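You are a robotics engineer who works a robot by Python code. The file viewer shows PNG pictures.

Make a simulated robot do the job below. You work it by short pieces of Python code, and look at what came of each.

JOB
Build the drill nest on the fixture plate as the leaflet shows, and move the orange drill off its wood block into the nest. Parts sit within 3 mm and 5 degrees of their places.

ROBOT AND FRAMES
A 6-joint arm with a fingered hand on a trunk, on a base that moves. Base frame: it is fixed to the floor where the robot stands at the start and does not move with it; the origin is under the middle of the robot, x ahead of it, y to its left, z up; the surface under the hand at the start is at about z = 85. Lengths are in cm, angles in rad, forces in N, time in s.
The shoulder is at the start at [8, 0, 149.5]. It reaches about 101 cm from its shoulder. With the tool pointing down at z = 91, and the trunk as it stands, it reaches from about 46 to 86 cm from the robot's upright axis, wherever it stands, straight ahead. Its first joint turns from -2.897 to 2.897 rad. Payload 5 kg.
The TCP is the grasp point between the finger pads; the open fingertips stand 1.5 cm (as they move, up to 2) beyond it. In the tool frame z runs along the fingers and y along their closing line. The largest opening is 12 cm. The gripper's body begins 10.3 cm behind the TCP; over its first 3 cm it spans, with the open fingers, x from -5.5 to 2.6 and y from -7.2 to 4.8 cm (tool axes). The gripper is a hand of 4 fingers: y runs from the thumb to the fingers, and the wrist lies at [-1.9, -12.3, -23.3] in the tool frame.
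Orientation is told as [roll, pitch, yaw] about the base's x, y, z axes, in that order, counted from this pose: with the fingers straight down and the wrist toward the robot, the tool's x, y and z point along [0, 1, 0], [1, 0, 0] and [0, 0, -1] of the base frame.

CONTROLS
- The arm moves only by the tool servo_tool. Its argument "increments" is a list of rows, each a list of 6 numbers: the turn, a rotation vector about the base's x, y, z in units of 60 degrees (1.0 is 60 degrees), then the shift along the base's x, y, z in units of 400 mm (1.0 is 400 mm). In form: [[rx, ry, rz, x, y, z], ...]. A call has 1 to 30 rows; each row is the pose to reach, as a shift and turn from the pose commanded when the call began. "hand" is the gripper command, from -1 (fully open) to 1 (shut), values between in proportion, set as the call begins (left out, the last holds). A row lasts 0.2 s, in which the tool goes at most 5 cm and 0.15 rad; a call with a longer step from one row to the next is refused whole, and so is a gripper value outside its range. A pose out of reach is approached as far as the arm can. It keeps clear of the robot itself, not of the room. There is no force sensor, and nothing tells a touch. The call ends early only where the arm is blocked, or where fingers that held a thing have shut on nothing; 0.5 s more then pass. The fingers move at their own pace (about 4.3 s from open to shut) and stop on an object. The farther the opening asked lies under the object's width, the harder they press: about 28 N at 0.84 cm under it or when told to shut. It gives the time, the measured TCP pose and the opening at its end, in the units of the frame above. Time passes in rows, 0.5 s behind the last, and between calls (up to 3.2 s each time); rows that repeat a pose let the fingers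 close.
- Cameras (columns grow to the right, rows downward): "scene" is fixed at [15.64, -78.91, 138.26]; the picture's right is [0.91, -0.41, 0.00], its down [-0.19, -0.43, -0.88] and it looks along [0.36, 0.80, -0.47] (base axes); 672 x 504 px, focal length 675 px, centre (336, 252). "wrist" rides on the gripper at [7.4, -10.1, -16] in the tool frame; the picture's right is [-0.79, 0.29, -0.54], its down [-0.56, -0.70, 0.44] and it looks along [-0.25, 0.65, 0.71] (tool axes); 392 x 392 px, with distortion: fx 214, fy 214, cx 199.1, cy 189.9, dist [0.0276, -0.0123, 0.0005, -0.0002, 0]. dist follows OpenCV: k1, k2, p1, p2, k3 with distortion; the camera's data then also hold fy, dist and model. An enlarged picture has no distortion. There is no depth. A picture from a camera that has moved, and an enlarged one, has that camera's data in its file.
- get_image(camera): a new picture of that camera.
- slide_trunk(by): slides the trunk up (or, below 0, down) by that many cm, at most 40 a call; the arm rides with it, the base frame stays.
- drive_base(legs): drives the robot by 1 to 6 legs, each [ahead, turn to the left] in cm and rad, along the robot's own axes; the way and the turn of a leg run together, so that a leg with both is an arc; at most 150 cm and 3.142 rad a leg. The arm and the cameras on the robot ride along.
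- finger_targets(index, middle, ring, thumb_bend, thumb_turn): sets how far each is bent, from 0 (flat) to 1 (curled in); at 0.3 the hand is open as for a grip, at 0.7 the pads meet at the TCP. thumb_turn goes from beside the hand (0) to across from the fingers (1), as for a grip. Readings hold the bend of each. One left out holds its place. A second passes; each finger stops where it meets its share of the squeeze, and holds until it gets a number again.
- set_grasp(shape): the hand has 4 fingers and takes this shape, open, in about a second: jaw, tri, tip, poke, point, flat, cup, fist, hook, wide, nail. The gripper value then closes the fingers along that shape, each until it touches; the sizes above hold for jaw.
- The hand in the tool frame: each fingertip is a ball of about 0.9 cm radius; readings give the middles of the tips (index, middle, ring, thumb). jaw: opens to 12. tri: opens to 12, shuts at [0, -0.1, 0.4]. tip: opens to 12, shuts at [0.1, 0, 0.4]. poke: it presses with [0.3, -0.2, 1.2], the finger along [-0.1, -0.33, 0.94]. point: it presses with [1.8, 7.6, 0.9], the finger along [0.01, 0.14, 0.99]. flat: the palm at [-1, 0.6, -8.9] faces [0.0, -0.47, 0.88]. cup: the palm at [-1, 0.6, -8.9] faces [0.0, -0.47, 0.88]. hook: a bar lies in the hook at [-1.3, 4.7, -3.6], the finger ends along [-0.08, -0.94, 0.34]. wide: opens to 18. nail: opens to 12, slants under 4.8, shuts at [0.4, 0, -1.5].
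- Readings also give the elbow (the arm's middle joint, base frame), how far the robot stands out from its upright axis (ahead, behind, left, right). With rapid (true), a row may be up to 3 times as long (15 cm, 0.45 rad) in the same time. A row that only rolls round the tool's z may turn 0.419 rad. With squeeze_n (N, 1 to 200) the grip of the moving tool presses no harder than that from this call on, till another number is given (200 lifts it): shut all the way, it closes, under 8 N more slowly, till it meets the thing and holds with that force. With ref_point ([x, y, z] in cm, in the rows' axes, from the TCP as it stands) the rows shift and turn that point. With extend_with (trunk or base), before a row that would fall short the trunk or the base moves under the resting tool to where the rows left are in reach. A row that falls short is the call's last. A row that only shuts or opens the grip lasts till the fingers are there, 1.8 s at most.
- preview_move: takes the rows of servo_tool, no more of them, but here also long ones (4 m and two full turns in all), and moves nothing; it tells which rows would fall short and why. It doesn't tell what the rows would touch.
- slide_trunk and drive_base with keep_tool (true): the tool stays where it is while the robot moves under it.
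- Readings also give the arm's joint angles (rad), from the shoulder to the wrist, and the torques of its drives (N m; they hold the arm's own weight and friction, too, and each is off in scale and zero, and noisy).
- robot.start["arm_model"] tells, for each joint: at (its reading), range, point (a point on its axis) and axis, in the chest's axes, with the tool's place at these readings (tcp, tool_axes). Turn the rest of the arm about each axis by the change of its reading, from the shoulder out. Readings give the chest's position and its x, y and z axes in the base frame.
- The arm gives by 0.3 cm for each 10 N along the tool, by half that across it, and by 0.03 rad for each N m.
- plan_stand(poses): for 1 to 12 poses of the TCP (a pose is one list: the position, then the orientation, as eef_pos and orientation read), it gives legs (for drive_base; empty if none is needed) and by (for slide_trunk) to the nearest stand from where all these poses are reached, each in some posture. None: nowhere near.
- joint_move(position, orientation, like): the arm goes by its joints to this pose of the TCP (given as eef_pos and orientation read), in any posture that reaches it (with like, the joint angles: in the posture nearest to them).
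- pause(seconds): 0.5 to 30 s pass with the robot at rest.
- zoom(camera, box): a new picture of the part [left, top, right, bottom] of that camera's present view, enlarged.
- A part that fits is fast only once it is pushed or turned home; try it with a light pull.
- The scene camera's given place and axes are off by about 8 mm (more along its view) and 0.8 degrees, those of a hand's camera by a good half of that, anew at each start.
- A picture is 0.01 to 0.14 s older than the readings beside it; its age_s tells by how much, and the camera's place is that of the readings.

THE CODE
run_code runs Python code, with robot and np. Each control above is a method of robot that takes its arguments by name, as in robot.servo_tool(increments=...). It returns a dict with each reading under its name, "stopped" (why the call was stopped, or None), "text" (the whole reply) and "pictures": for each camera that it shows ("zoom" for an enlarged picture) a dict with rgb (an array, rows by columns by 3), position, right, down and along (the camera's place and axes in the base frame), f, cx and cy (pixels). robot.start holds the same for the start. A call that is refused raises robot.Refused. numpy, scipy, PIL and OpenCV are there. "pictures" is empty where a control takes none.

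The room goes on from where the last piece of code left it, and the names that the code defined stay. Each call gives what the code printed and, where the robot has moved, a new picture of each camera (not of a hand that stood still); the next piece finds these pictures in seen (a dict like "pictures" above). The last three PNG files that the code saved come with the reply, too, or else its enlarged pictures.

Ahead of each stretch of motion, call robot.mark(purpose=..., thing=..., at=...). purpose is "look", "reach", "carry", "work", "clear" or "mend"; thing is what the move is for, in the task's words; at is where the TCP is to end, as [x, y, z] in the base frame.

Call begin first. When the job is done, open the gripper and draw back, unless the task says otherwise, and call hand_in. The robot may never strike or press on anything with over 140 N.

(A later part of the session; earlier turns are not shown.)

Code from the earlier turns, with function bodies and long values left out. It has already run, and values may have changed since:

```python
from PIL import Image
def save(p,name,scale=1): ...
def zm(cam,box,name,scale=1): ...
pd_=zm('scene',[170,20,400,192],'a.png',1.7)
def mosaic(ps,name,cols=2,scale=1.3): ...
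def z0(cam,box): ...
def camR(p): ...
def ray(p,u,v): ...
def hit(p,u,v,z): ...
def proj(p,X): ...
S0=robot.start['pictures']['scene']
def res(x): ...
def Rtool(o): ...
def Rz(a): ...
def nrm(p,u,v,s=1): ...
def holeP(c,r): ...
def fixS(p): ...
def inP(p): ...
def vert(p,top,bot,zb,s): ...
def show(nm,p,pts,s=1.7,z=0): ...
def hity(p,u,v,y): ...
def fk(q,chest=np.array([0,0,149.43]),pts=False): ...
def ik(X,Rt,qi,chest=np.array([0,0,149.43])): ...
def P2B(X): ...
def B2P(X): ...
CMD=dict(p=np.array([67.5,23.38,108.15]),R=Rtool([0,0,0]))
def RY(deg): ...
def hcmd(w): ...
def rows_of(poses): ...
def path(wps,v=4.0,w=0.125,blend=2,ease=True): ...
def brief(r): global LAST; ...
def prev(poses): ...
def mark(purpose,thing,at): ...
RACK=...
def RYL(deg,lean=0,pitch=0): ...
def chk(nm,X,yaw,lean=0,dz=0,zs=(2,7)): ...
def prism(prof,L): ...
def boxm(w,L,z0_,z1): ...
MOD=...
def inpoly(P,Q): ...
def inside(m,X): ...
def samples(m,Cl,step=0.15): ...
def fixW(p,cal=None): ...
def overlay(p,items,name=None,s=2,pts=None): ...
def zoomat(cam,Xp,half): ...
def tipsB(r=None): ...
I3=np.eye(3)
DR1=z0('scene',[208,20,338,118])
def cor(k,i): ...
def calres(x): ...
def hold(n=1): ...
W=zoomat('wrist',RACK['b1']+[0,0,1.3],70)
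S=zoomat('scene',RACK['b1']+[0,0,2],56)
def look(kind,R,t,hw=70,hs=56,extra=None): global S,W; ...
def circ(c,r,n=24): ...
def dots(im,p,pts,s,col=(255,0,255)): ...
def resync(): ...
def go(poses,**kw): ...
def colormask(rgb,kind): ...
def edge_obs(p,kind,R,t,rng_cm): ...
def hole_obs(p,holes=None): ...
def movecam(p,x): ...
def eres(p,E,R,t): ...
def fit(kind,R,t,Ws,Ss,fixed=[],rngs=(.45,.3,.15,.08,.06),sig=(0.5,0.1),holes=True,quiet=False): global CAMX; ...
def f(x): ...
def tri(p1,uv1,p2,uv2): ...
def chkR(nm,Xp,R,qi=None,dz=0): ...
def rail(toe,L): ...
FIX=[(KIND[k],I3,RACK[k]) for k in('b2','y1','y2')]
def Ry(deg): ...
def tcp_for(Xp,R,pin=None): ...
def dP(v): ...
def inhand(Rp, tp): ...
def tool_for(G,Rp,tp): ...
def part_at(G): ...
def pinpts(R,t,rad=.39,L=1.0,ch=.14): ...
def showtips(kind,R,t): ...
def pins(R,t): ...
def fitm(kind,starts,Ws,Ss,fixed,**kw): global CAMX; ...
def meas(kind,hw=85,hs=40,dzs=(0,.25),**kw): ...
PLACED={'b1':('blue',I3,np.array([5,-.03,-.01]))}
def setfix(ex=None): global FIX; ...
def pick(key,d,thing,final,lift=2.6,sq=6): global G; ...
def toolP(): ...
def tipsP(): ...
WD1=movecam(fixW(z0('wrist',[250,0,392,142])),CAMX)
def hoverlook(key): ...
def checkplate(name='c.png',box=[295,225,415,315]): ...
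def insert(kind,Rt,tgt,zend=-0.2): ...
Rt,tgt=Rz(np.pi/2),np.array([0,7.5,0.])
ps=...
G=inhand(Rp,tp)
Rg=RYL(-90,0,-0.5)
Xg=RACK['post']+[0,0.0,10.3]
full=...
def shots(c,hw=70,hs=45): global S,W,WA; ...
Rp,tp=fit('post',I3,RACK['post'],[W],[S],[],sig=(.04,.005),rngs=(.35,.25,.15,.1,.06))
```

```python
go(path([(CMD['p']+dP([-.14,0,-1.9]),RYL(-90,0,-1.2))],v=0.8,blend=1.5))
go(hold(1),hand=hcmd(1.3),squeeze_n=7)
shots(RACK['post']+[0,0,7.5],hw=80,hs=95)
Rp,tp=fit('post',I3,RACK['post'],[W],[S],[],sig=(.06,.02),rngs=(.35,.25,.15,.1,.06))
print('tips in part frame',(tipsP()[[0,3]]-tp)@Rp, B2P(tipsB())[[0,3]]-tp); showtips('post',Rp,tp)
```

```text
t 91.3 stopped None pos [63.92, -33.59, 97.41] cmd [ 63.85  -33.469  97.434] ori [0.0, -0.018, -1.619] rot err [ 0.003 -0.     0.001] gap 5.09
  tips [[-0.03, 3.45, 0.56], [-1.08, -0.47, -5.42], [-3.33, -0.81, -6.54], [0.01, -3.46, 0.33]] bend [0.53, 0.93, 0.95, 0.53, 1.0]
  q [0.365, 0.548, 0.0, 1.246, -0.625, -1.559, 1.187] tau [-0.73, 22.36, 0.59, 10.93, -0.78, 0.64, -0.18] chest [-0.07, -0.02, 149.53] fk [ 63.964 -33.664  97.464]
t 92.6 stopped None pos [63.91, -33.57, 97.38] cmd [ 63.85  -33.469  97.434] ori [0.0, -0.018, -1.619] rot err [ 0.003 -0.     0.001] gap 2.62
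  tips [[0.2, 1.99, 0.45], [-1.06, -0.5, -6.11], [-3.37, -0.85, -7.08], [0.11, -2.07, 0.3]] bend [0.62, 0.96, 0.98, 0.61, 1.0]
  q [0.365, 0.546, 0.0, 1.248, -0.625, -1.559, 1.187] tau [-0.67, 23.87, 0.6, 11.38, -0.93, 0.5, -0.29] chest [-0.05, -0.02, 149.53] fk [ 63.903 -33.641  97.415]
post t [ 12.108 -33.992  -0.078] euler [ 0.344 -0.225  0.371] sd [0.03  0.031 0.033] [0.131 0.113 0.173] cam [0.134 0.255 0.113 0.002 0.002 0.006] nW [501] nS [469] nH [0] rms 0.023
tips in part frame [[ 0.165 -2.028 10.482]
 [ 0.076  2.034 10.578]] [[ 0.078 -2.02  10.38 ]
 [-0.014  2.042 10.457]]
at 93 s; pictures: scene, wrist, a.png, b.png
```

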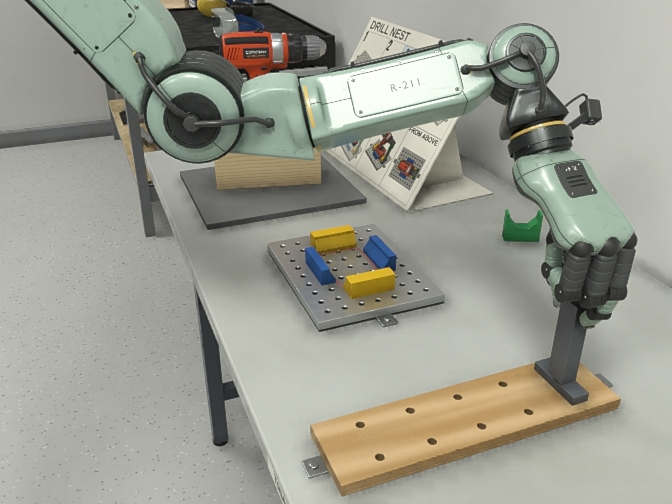

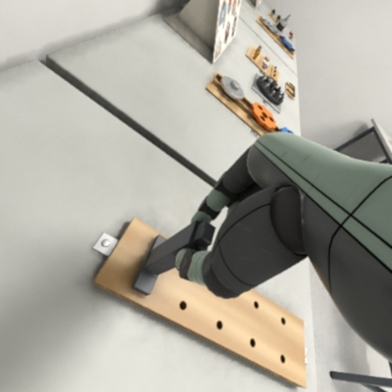

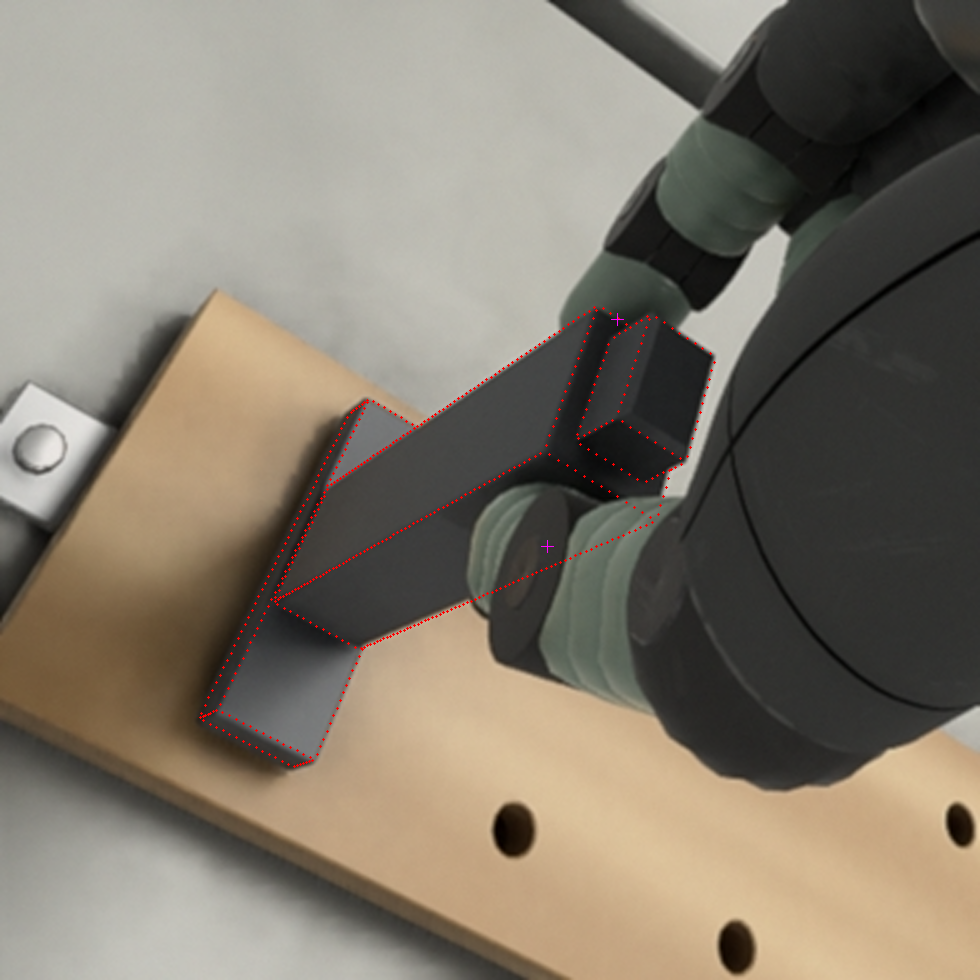

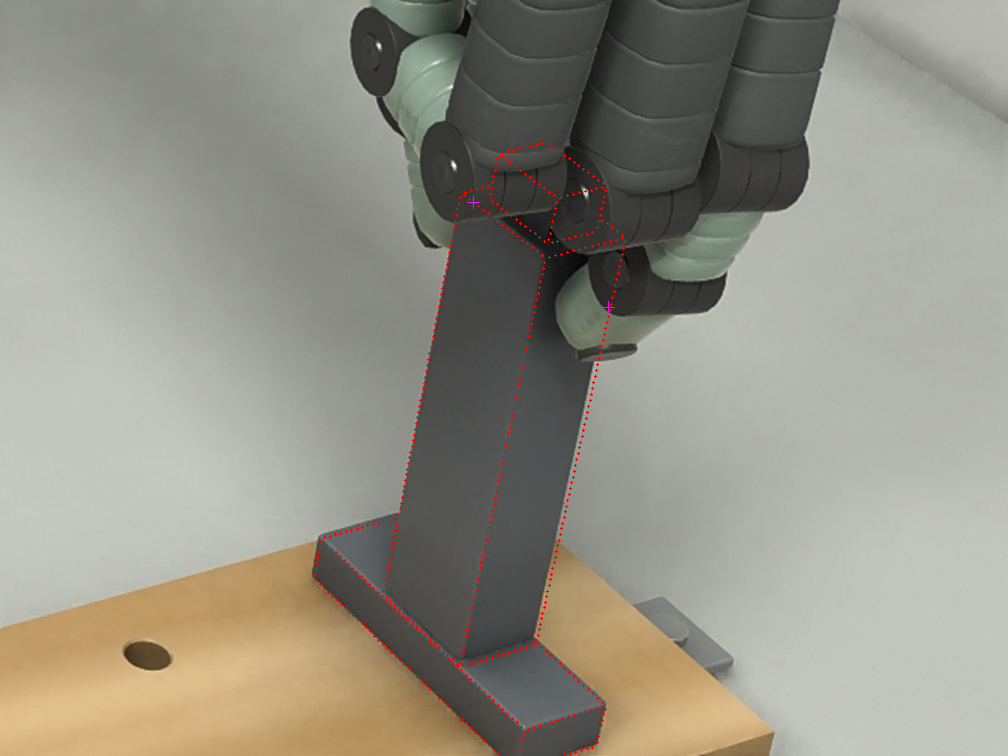

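```python
MOD['post']=[boxm(2.14,6.94,0,1.18),boxm(1.94,2.54,1.18,11.55),boxm(1.22,1.8,11.55,12.66)]
Rp,tp=fit('post',I3,RACK['post'],[W],[S],[],sig=(.06,.02),rngs=(.35,.25,.15,.1,.06))
G=inhand(Rp,tp); Rt,tgt=Rz(np.pi/2),np.array([0,-10,0.])
mark('carry','post',tool_for(G,Rt,tgt)[0])
go(path([(CMD['p']+[0,0,1.2],CMD['R'],0.5),(CMD['p']+[0,0,2.2],CMD['R'],0.9)],blend=1))
def measpost(dzs=(0,-.2),hs=75,**kw):
    Rp,tp=part_at(G); shots(tp+Rp@[0,0,5.5],hw=85,hs=hs)
    Rp,tp=fitm('post',[(Rp,tp+[0,0,d]) for d in dzs],[W,WA],[S],FIX,**kw); print('pins',pins(Rp,tp).ravel(),'tips in part',((tipsP()[[0,3]]-tp)@Rp).ravel()); return Rp,tp
Rp,tp=measpost(hs=100)
```

```text
post t [ 12.095 -33.961  -0.075] euler [ 0.269 -0.165  0.673] sd [0.029 0.029 0.03 ] [0.094 0.094 0.173] cam [0.051 0.189 0.121 0.003 0.    0.004] nW [496] nS [460] nH [0] rms 0.017
t 94.0 stopped None pos [64.05, -33.74, 99.63] cmd [ 63.85  -33.469  99.634] ori [0.001, -0.018, -1.619] rot err [ 0.003 -0.001  0.001] gap 2.63
  tips [[0.04, 2.01, 0.4], [-1.11, -0.31, -6.94], [-3.29, -0.52, -7.91], [0.01, -2.07, 0.31]] bend [0.63, 1.0, 1.0, 0.61, 1.0]
  q [0.367, 0.557, 0.0, 1.297, -0.625, -1.606, 1.152] tau [-0.61, 24.15, 0.46, 11.16, -0.9, 0.65, -0.21] chest [-0.05, -0.03, 149.53] fk [ 63.948 -33.785  99.723]
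  start [ 12.095 -33.961   2.125] -> [ 12.089 -33.98    2.269] 770
  start [ 12.095 -33.961   1.925] -> [ 12.489 -33.588   1.853] 777
post t [ 12.362 -33.713   1.917] euler [ 0.863 -0.82   0.944] sd [0.09  0.089 0.091] [0.202 0.208 0.188] cam [ 0.019  0.292  0.511  0.014 -0.007  0.01 ] nW [485, 473] nS [497] nH [0, 0] rms 0.025
pins [ 12.388 -36.227   0.953  12.306 -31.229   0.882] tips in part [-0.158 -2.287 11.09  -0.16   1.792 11.229]
at 94 s; pictures: scene, wrist, a.png, b.png
```

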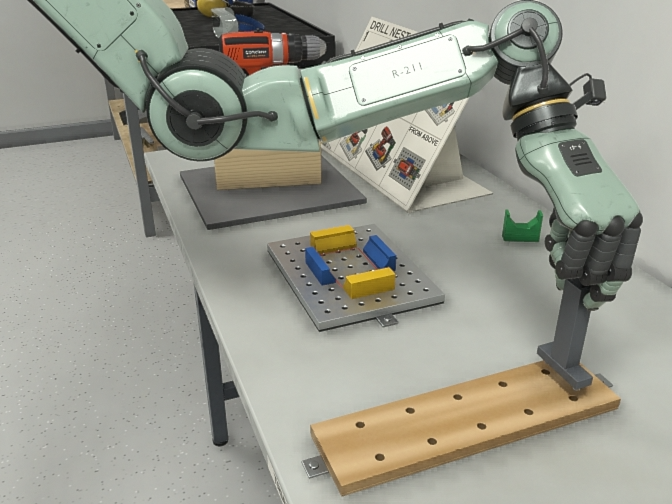

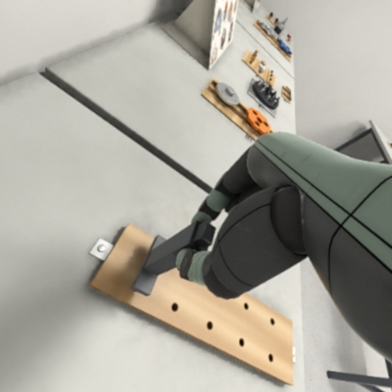

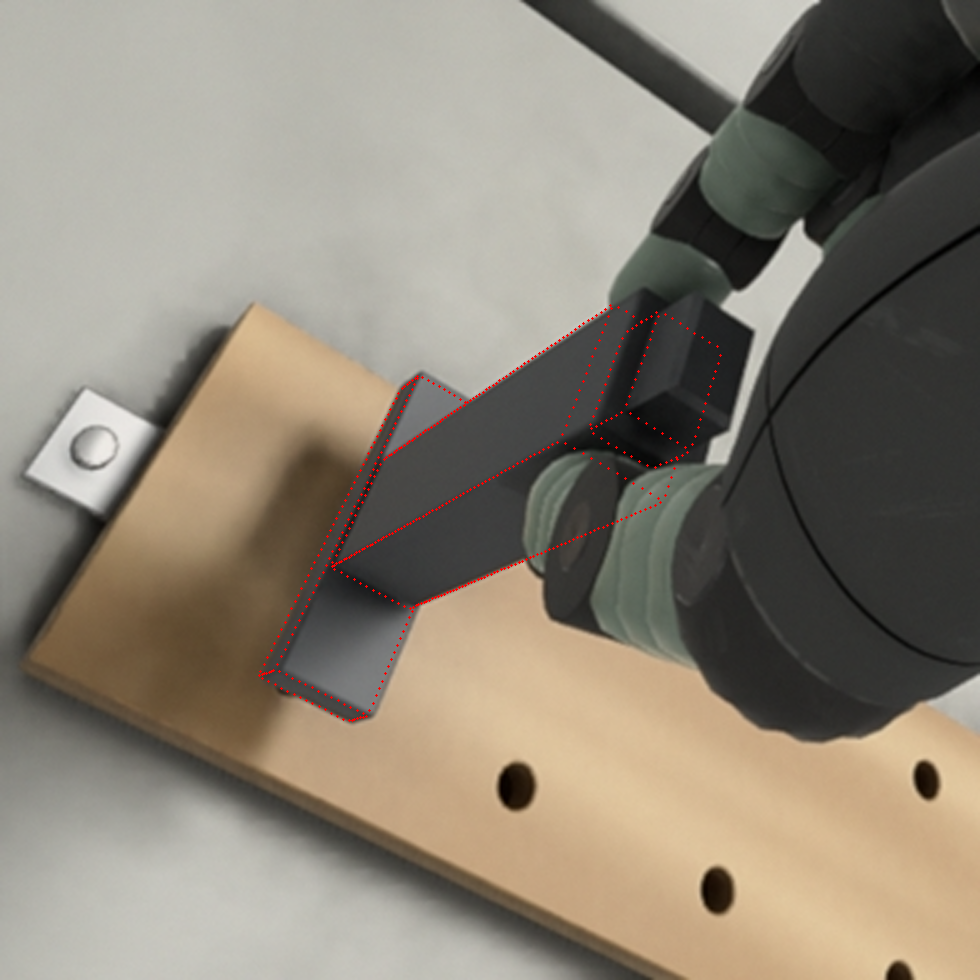

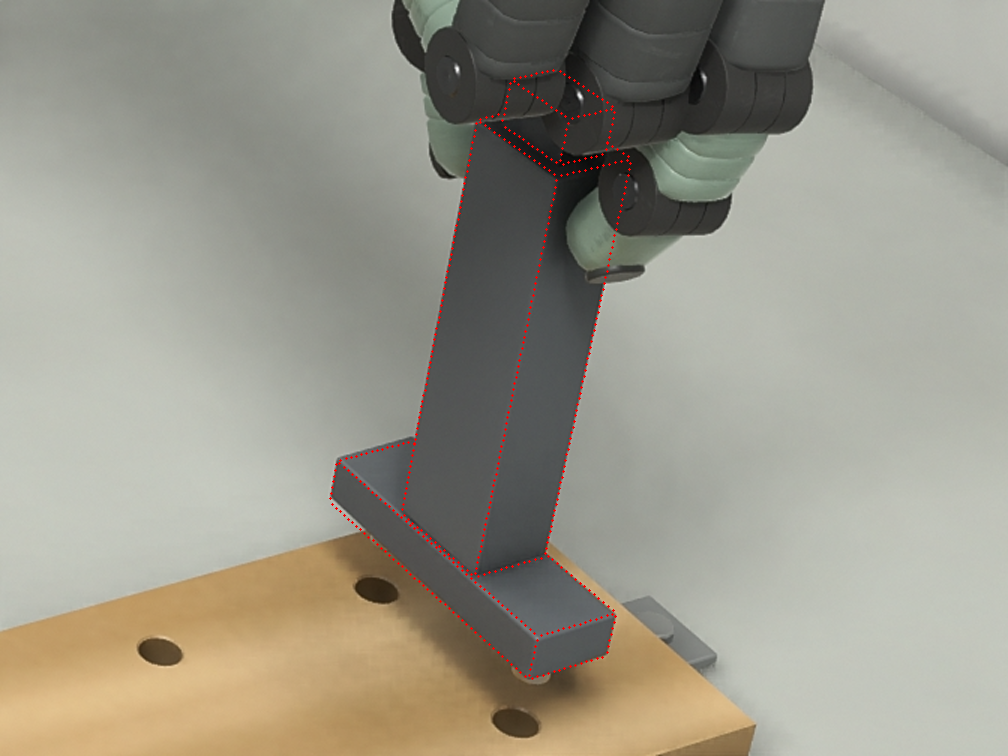

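```python
ps=path([(*tool_for(G,Rz(np.radians(88)),tgt+[.5,-3.5,2.1]),2.0),(*tool_for(G,Rt,tgt+[0,-.25,1.55]),1)],w=.1,blend=3); prev(ps)
go(ps)
Rp,tp=measpost(dzs=(0,.15),hs=62)
```

```text
22 every row is in reach
fingertips at the last pose, as now bent (base frame): [[55.1, -9.7, 98.7], [52.6, -10.8, 106.0], [52.3, -13.0, 106.8], [51.0, -9.5, 98.7]]
t 98.8 stopped None pos [53.21, -9.7, 99.08] cmd [53.07  -9.475 99.058] ori [0.007, -0.021, -0.06] rot err [ 0.002 -0.003  0.001] gap 2.63
  tips [[0.04, 2.01, 0.4], [-1.11, -0.31, -6.94], [-3.29, -0.52, -7.91], [0.01, -2.07, 0.31]] bend [0.63, 1.0, 1.0, 0.61, 1.0]
  q [0.328, -0.03, 0.0, 2.115, 0.171, -1.442, -0.23] tau [-0.9, 10.14, 0.69, 11.6, 0.78, 1.24, -0.2] chest [-0.06, -0.02, 149.53] fk [53.121 -9.649 99.01 ]
  start [  0.   -10.25   1.55] -> [  0.183 -10.287   1.479] 510
  start [  0.   -10.25   1.7 ] -> [  0.094 -10.518   1.637] 790
post t [  0.094 -10.519   1.637] euler [ 0.054  0.333 90.188] sd [0.006 0.006 0.007] [0.068 0.05  0.102] cam [ 0.114  0.203  0.117 -0.004  0.003 -0.005] nW [484, 487] nS [524] nH [8, 23] rms 0.018
pins [  2.588 -10.511   0.622  -2.412 -10.528   0.651] tips in part [-0.047 -2.139 10.495  0.002  1.942 10.5  ]
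at 99 s; pictures: scene, wrist, a.png, b.png
```

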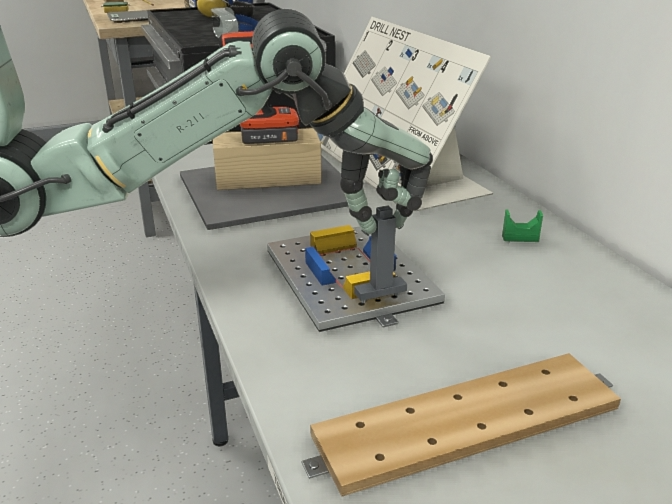

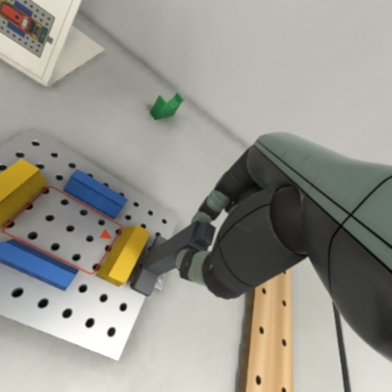

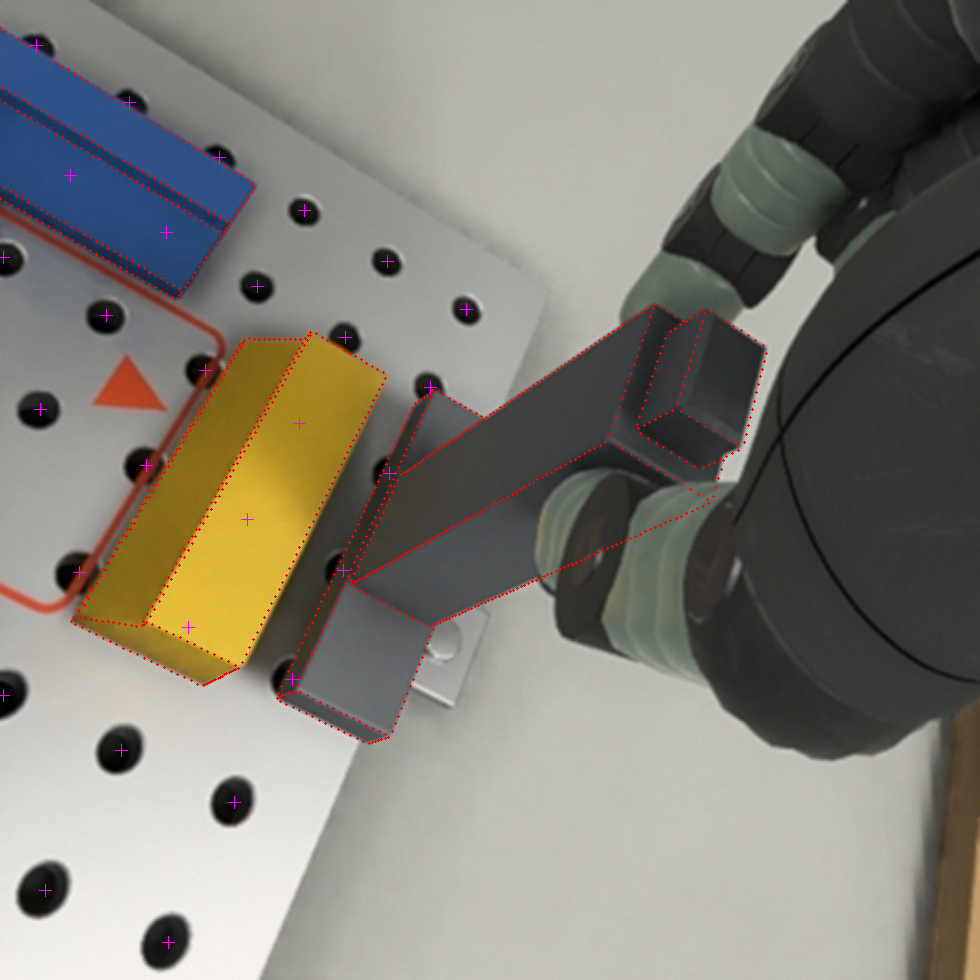

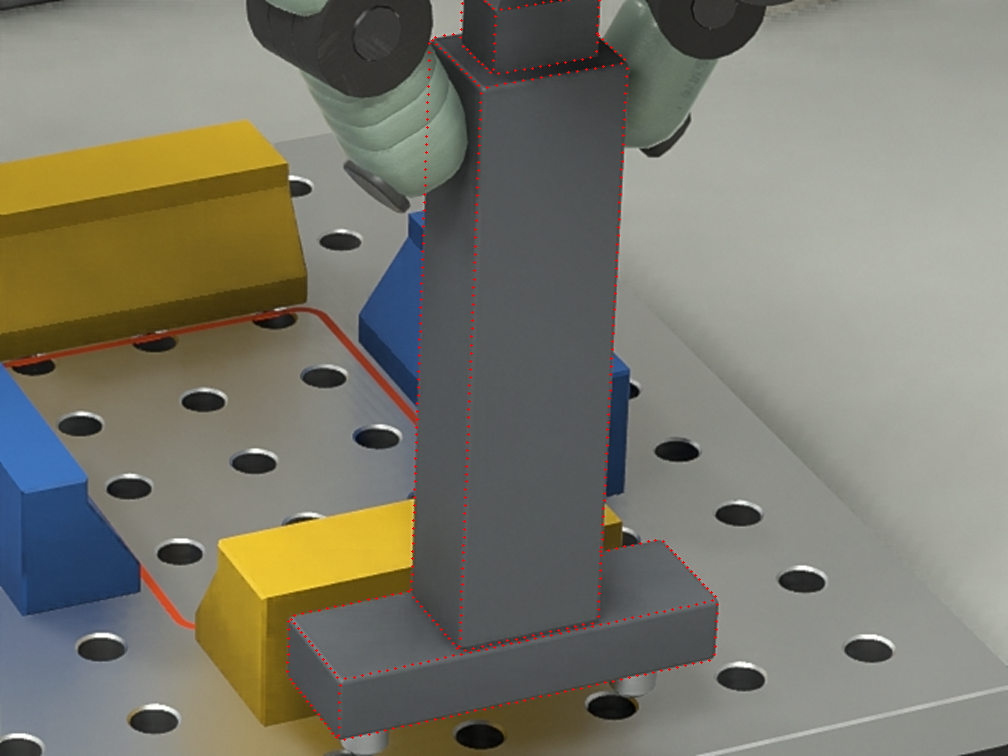

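```python
G=inhand(Rp,tp)
go(path([(*tool_for(G,Rt,tgt+[0,0,1.2]),0.3)],blend=1))
Rp,tp=measpost(dzs=(0,.1),hs=72)
err=np.abs(pins(Rp,tp)[:,:2]-pins(Rt,tgt)[:,:2]).max(); print(err)
Sx=zoomat('scene',tgt+[0,0,.8],30); Image.fromarray(dots(overlay(inP(Sx),[('post',Rp,tp)],None,1.5),inP(Sx),pinpts(Rp,tp),1.5)).save('c.png')
```

```text
t 99.9 stopped None pos [52.92, -9.09, 98.65] cmd [52.939 -8.959 98.62 ] ori [0.007, -0.02, -0.063] rot err [0.002 0.004 0.001] gap 2.63
  tips [[0.04, 2.01, 0.4], [-1.11, -0.31, -6.94], [-3.29, -0.52, -7.91], [0.01, -2.07, 0.31]] bend [0.63, 1.0, 1.0, 0.61, 1.0]
  q [0.314, -0.042, 0.0, 2.115, 0.162, -1.428, -0.218] tau [-1.09, 10.5, 0.65, 11.4, 0.78, 1.25, -0.22] chest [-0.06, -0.01, 149.53] fk [52.958 -9.107 98.602]
  start [ -0.  -10.    1.2] -> [-0.123 -9.943  1.237] 810
  start [ -0.  -10.    1.3] -> [-0.123 -9.943  1.237] 812
post t [-0.124 -9.943  1.237] euler [ 0.054  0.336 89.938] sd [0.006 0.007 0.007] [0.068 0.046 0.102] cam [ 0.165  0.281  0.036 -0.004  0.006 -0.005] nW [533, 437] nS [579] nH [9, 24] rms 0.019
pins [ 2.371 -9.947  0.222 -2.629 -9.941  0.252] tips in part [-0.041 -2.141 10.488 -0.008  1.94  10.495]
0.1294171630341454
at 100 s; pictures: scene, wrist, a.png, b.png, c.png
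```

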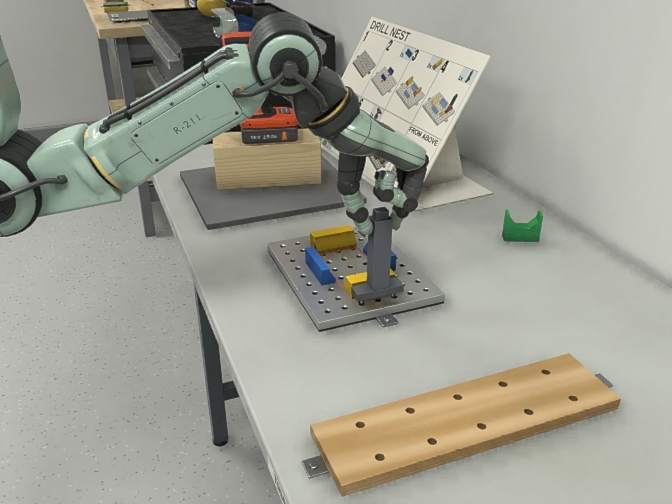

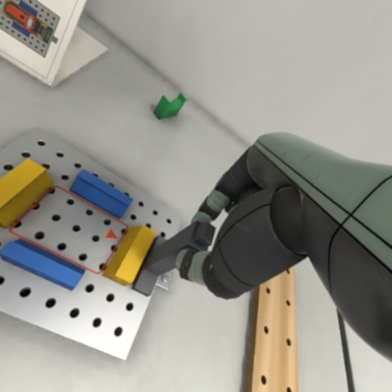

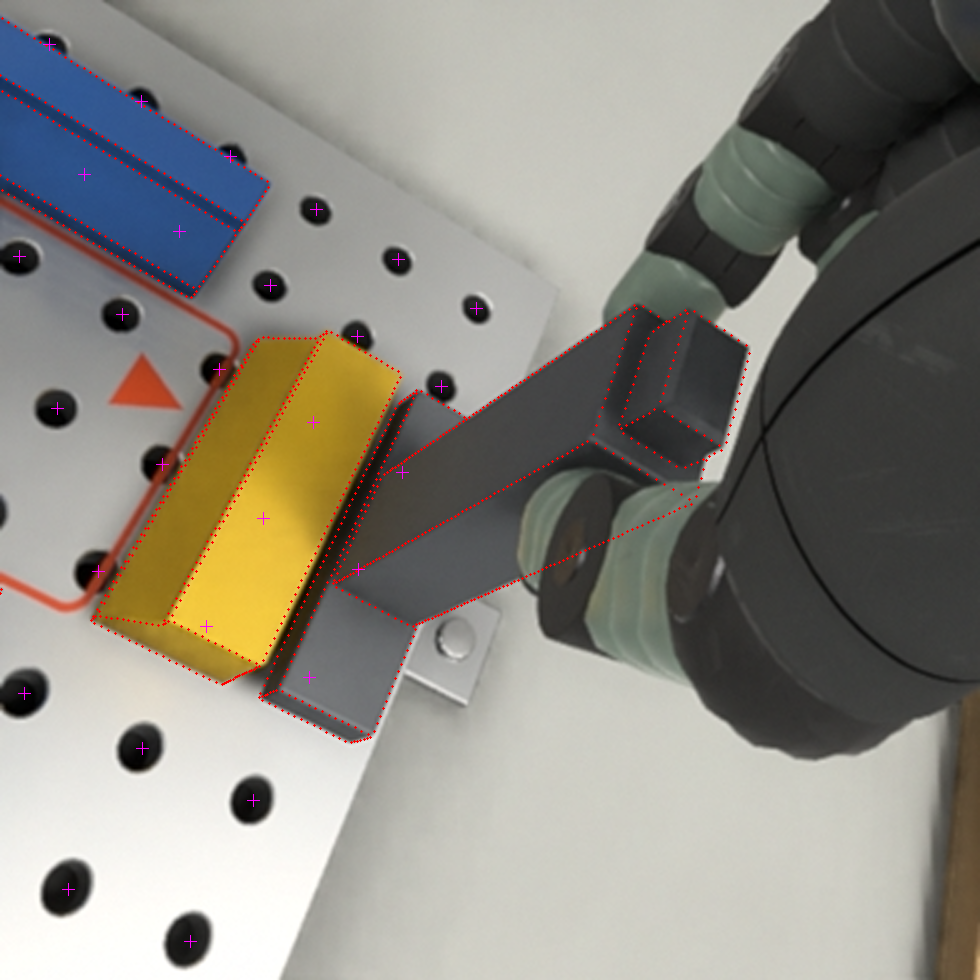

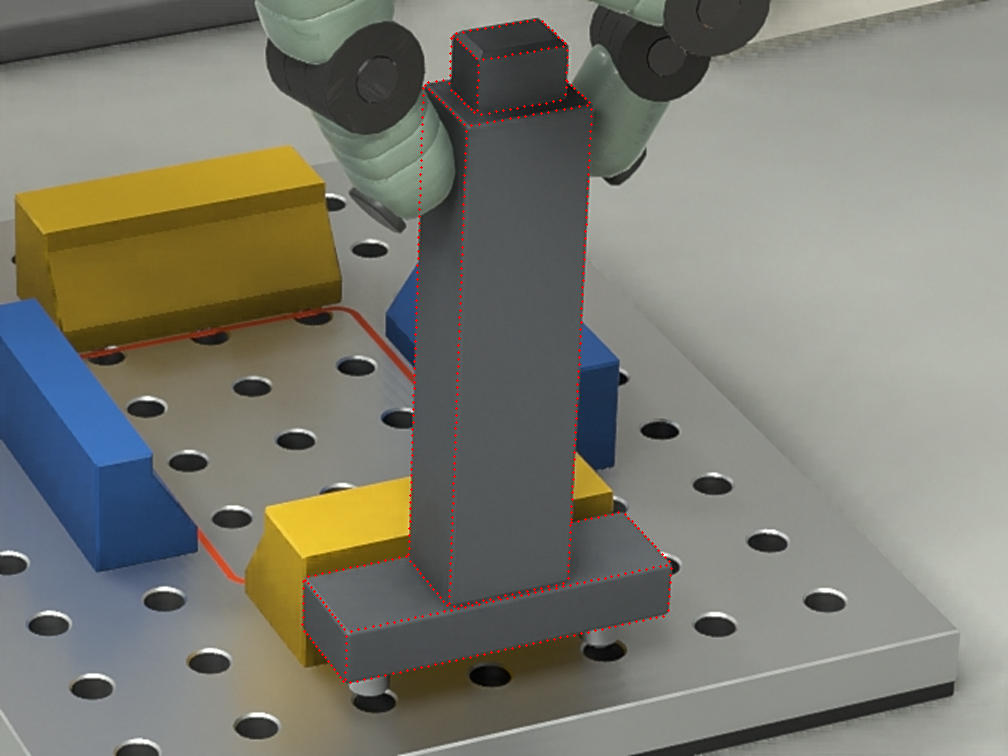

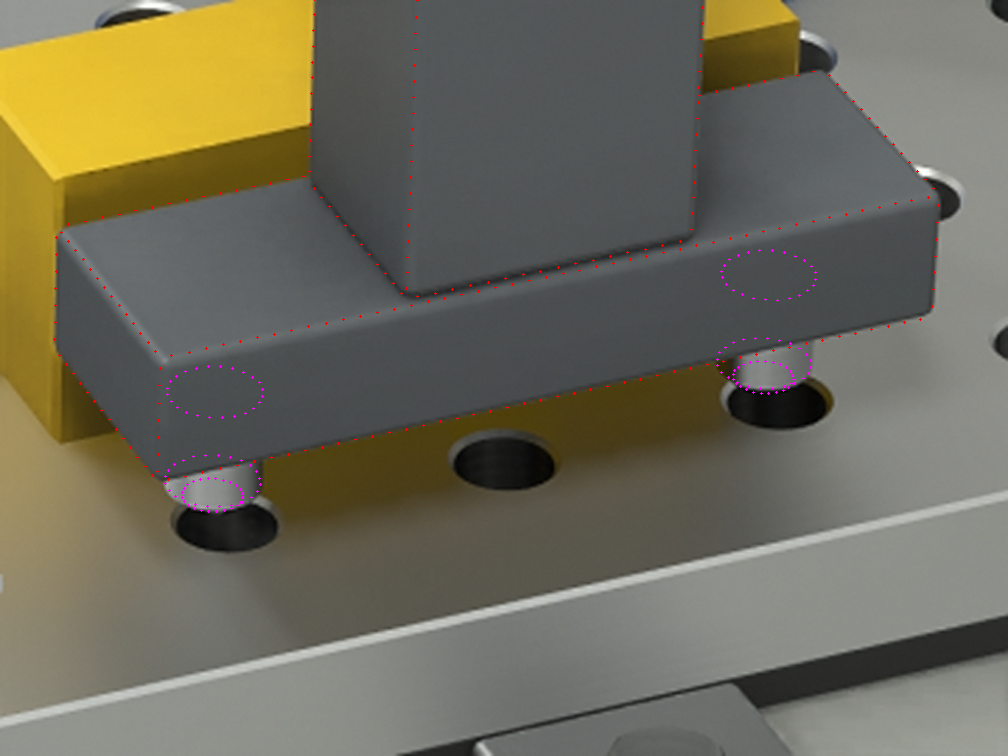

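```python
G=inhand(Rp,tp+[0.02,0,0])
go(path([(*tool_for(G,Rt,tgt+[0,0,1.1]),0.2),(*tool_for(G,Rt,tgt+[0,0,.55]),0.25)],blend=1))
Rp,tp=measpost(dzs=(0,.15,.4),hs=72)
if tp[2]<0.78 and np.abs(tp[:2]-tgt[:2]).max()<.12:
    go(path([(CMD['p']+[0,0,-tp[2]-.17],CMD['R'],0.3)],blend=1))
    Rp,tp=measpost(dzs=(.15,.3),hs=72)
```

```text
t 100.9 stopped None pos [53.04, -9.19, 98.08] cmd [52.976 -9.028 97.933] ori [0.005, -0.028, -0.062] rot err [-0.002  0.002  0.001] gap 2.63
  tips [[0.04, 2.01, 0.4], [-1.11, -0.31, -6.94], [-3.29, -0.52, -7.91], [0.01, -2.07, 0.31]] bend [0.63, 1.0, 1.0, 0.61, 1.0]
  q [0.316, -0.052, 0.0, 2.105, 0.164, -1.398, -0.225] tau [-0.25, 10.56, 0.87, 11.48, 0.88, 1.37, -0.24] chest [-0.06, -0.02, 149.53] fk [53.023 -9.2   98.074]
  start [ -0.   -10.     0.55] -> [-0.021 -9.972  0.592] 760
  start [ -0.  -10.    0.7] -> [-0.021 -9.972  0.592] 756
  start [ -0.   -10.     0.95] -> [-0.021 -9.972  0.592] 763
post t [-0.02  -9.972  0.592] euler [-0.049 -0.246 90.086] sd [0.006 0.006 0.007] [0.066 0.048 0.1  ] cam [ 0.204  0.166  0.073 -0.005  0.004 -0.004] nW [500, 435] nS [518] nH [9, 27] rms 0.018
pins [ 2.484 -9.967 -0.397 -2.516 -9.975 -0.419] tips in part [-0.042 -2.135 10.494  0.001  1.946 10.51 ]
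t 101.8 stopped None pos [53.14, -9.21, 97.41] cmd [52.976 -9.028 97.171] ori [0.005, -0.028, -0.062] rot err [-0.002  0.002  0.001] gap 2.67
  tips [[0.04, 2.01, 0.4], [-1.11, -0.31, -6.94], [-3.29, -0.52, -7.91], [0.01, -2.07, 0.31]] bend [0.63, 1.0, 1.0, 0.61, 1.0]
  q [0.316, -0.058, 0.0, 2.087, 0.164, -1.375, -0.229] tau [-0.6, 9.09, 0.7, 10.57, 0.54, 1.02, -0.23] chest [-0.1, 0.0, 149.54] fk [53.043 -9.227 97.294]
  start [ -0.    -10.     -0.062] -> [ -0.021 -10.013  -0.013] 734
  start [ -0.    -10.      0.088] -> [ -0.021 -10.013  -0.013] 732
post t [ -0.021 -10.013  -0.014] euler [ 0.056  0.096 89.679] sd [0.006 0.007 0.007] [0.07  0.052 0.108] cam [ 0.135  0.245  0.001 -0.004  0.006 -0.004] nW [496, 424] nS [504] nH [11, 24] rms 0.019
pins [  2.478 -10.028  -1.018  -2.522 -10.     -1.009] tips in part [-0.04  -2.136 10.454 -0.022  1.945 10.444]
at 102 s; pictures: scene, wrist, a.png, b.png
```

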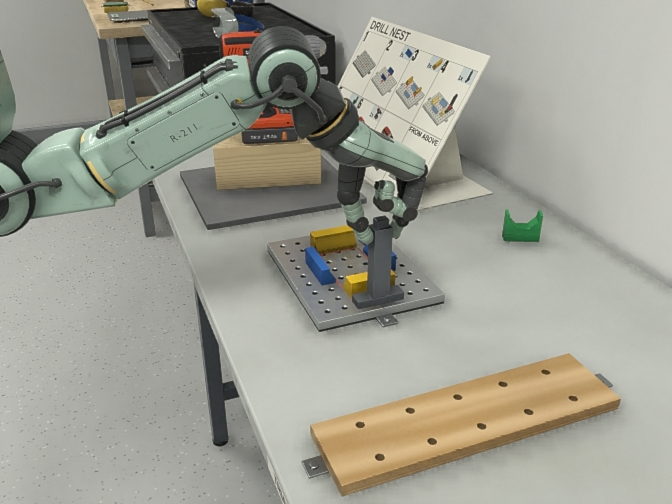

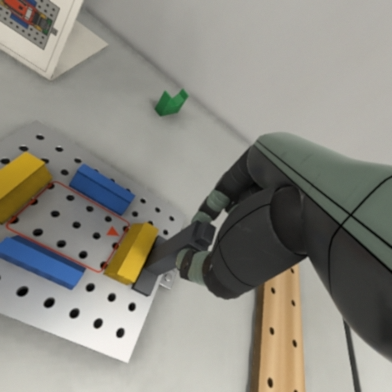

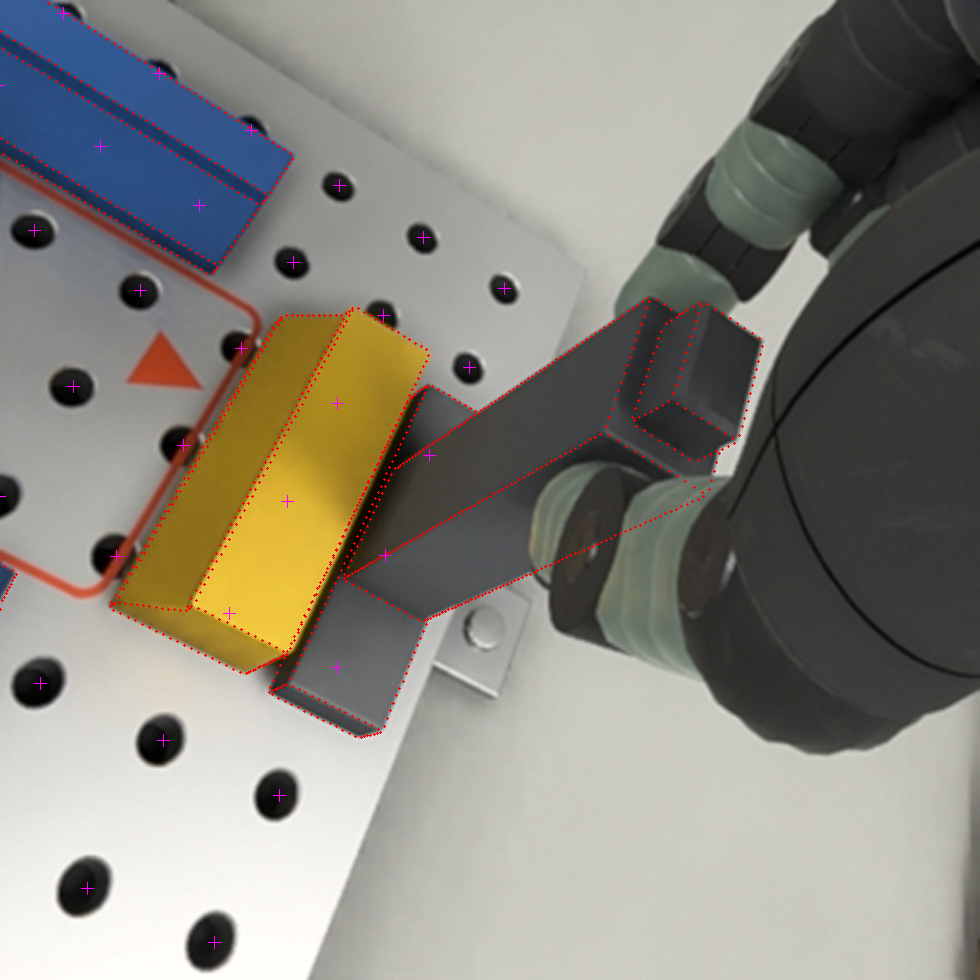

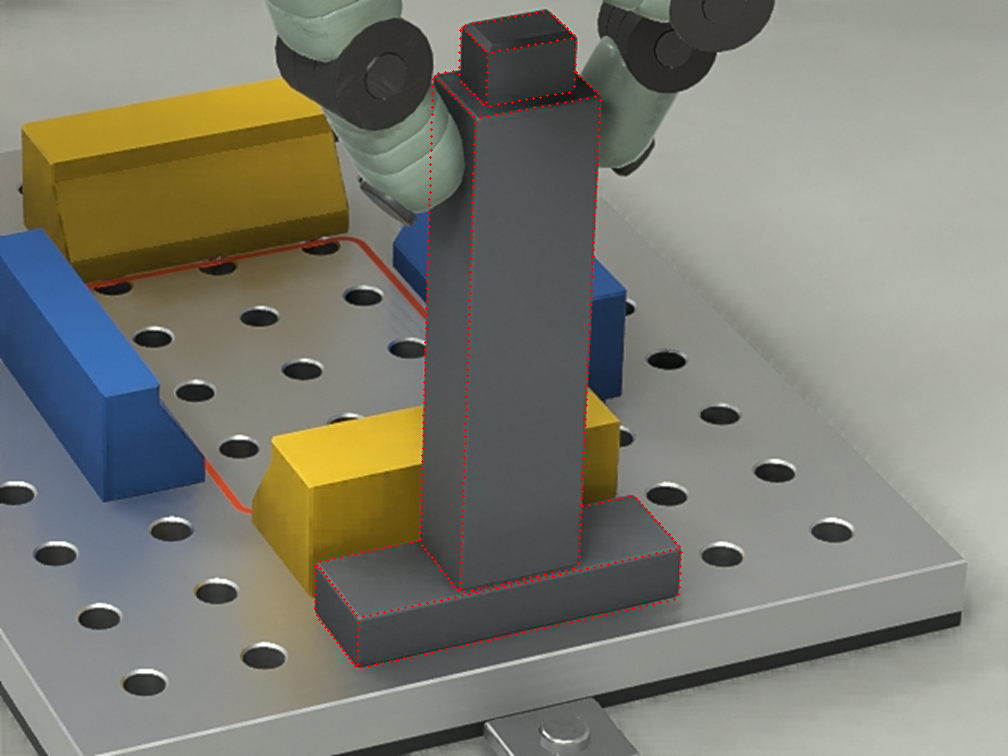

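```python
PLACED['post']=('post',Rz(np.pi/2),np.array([-0.02,-10.01,-0.01]))
Wg=z0('wrist',[138,68,204,134]); Sg=z0('scene',[483,196,563,256])
Rgr,tgr=fit('green',Rz(np.radians(-24.2)),np.array([31.13,0.57,-1.55]),[Wg,WA],[Sg],FIX,sig=(.1,.01),rngs=(.35,.25,.15,.1,.06))
PD=inP(pd_); PDR=inP(DR1)
for nm,a,b in [('up',(430,279),(740,52)),('low',(422,432),(445,317)),('rear',(396,520),(280,403)),('front',(586,511),(502,657)),('A',(568,577),(378,722)),('batt r',(362,616),(106,508)),('batt f',(630,603),(405,836))]:
    print(nm,*tri(PD,np.array(a)/1.7,WD1,np.array(b)/3))
print('mat',vert(inP(S0),(207,222),(207,228),-1.55,1))
for z in(-.55,):
    print('block',hit(PD,235/1.7,845/1.7,z),hit(PD,751/1.7,812/1.7,z),vert(PD,(749,606),(751,812),z,1.7))
Sd=z0('scene',[200,120,330,218]); save(Sd,'c.png',2)
```

```text
green t [31.097  0.528 -1.543] euler [  0.084   0.181 -24.483] sd [0.022 0.027 0.017] [0.154 0.115 0.098] cam [ 0.075  0.051 -0.077  0.001  0.003  0.   ] nW [366, 284] nS [400] nH [0, 25] rms 0.019
up [-3.208 36.3   20.521] 0.020214096970900066
low [-3.855 36.197 15.01 ] 0.042898024269624635
rear [-5.401 34.714 12.324] 0.07198388668769183
front [ 1.251 32.881 12.399] 0.02198193508280623
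A [ 0.321 32.368 10.154] 0.005335937111711451
batt r [-6.573 35.945  8.46 ] 0.2339544394112192
batt f [ 2.267 31.17   9.297] 0.054914338302000064
mat (array([-16.862,  23.936,  -1.55 ]), array([-16.759,  23.919,  -0.404]))
block [-11.949  37.167  -0.55 ] [ 7.583 32.878 -0.55 ] (array([ 7.583, 32.878, -0.55 ]), array([ 7.598, 32.873,  7.912]))
at 102 s; pictures: a.png, b.png, c.png
```

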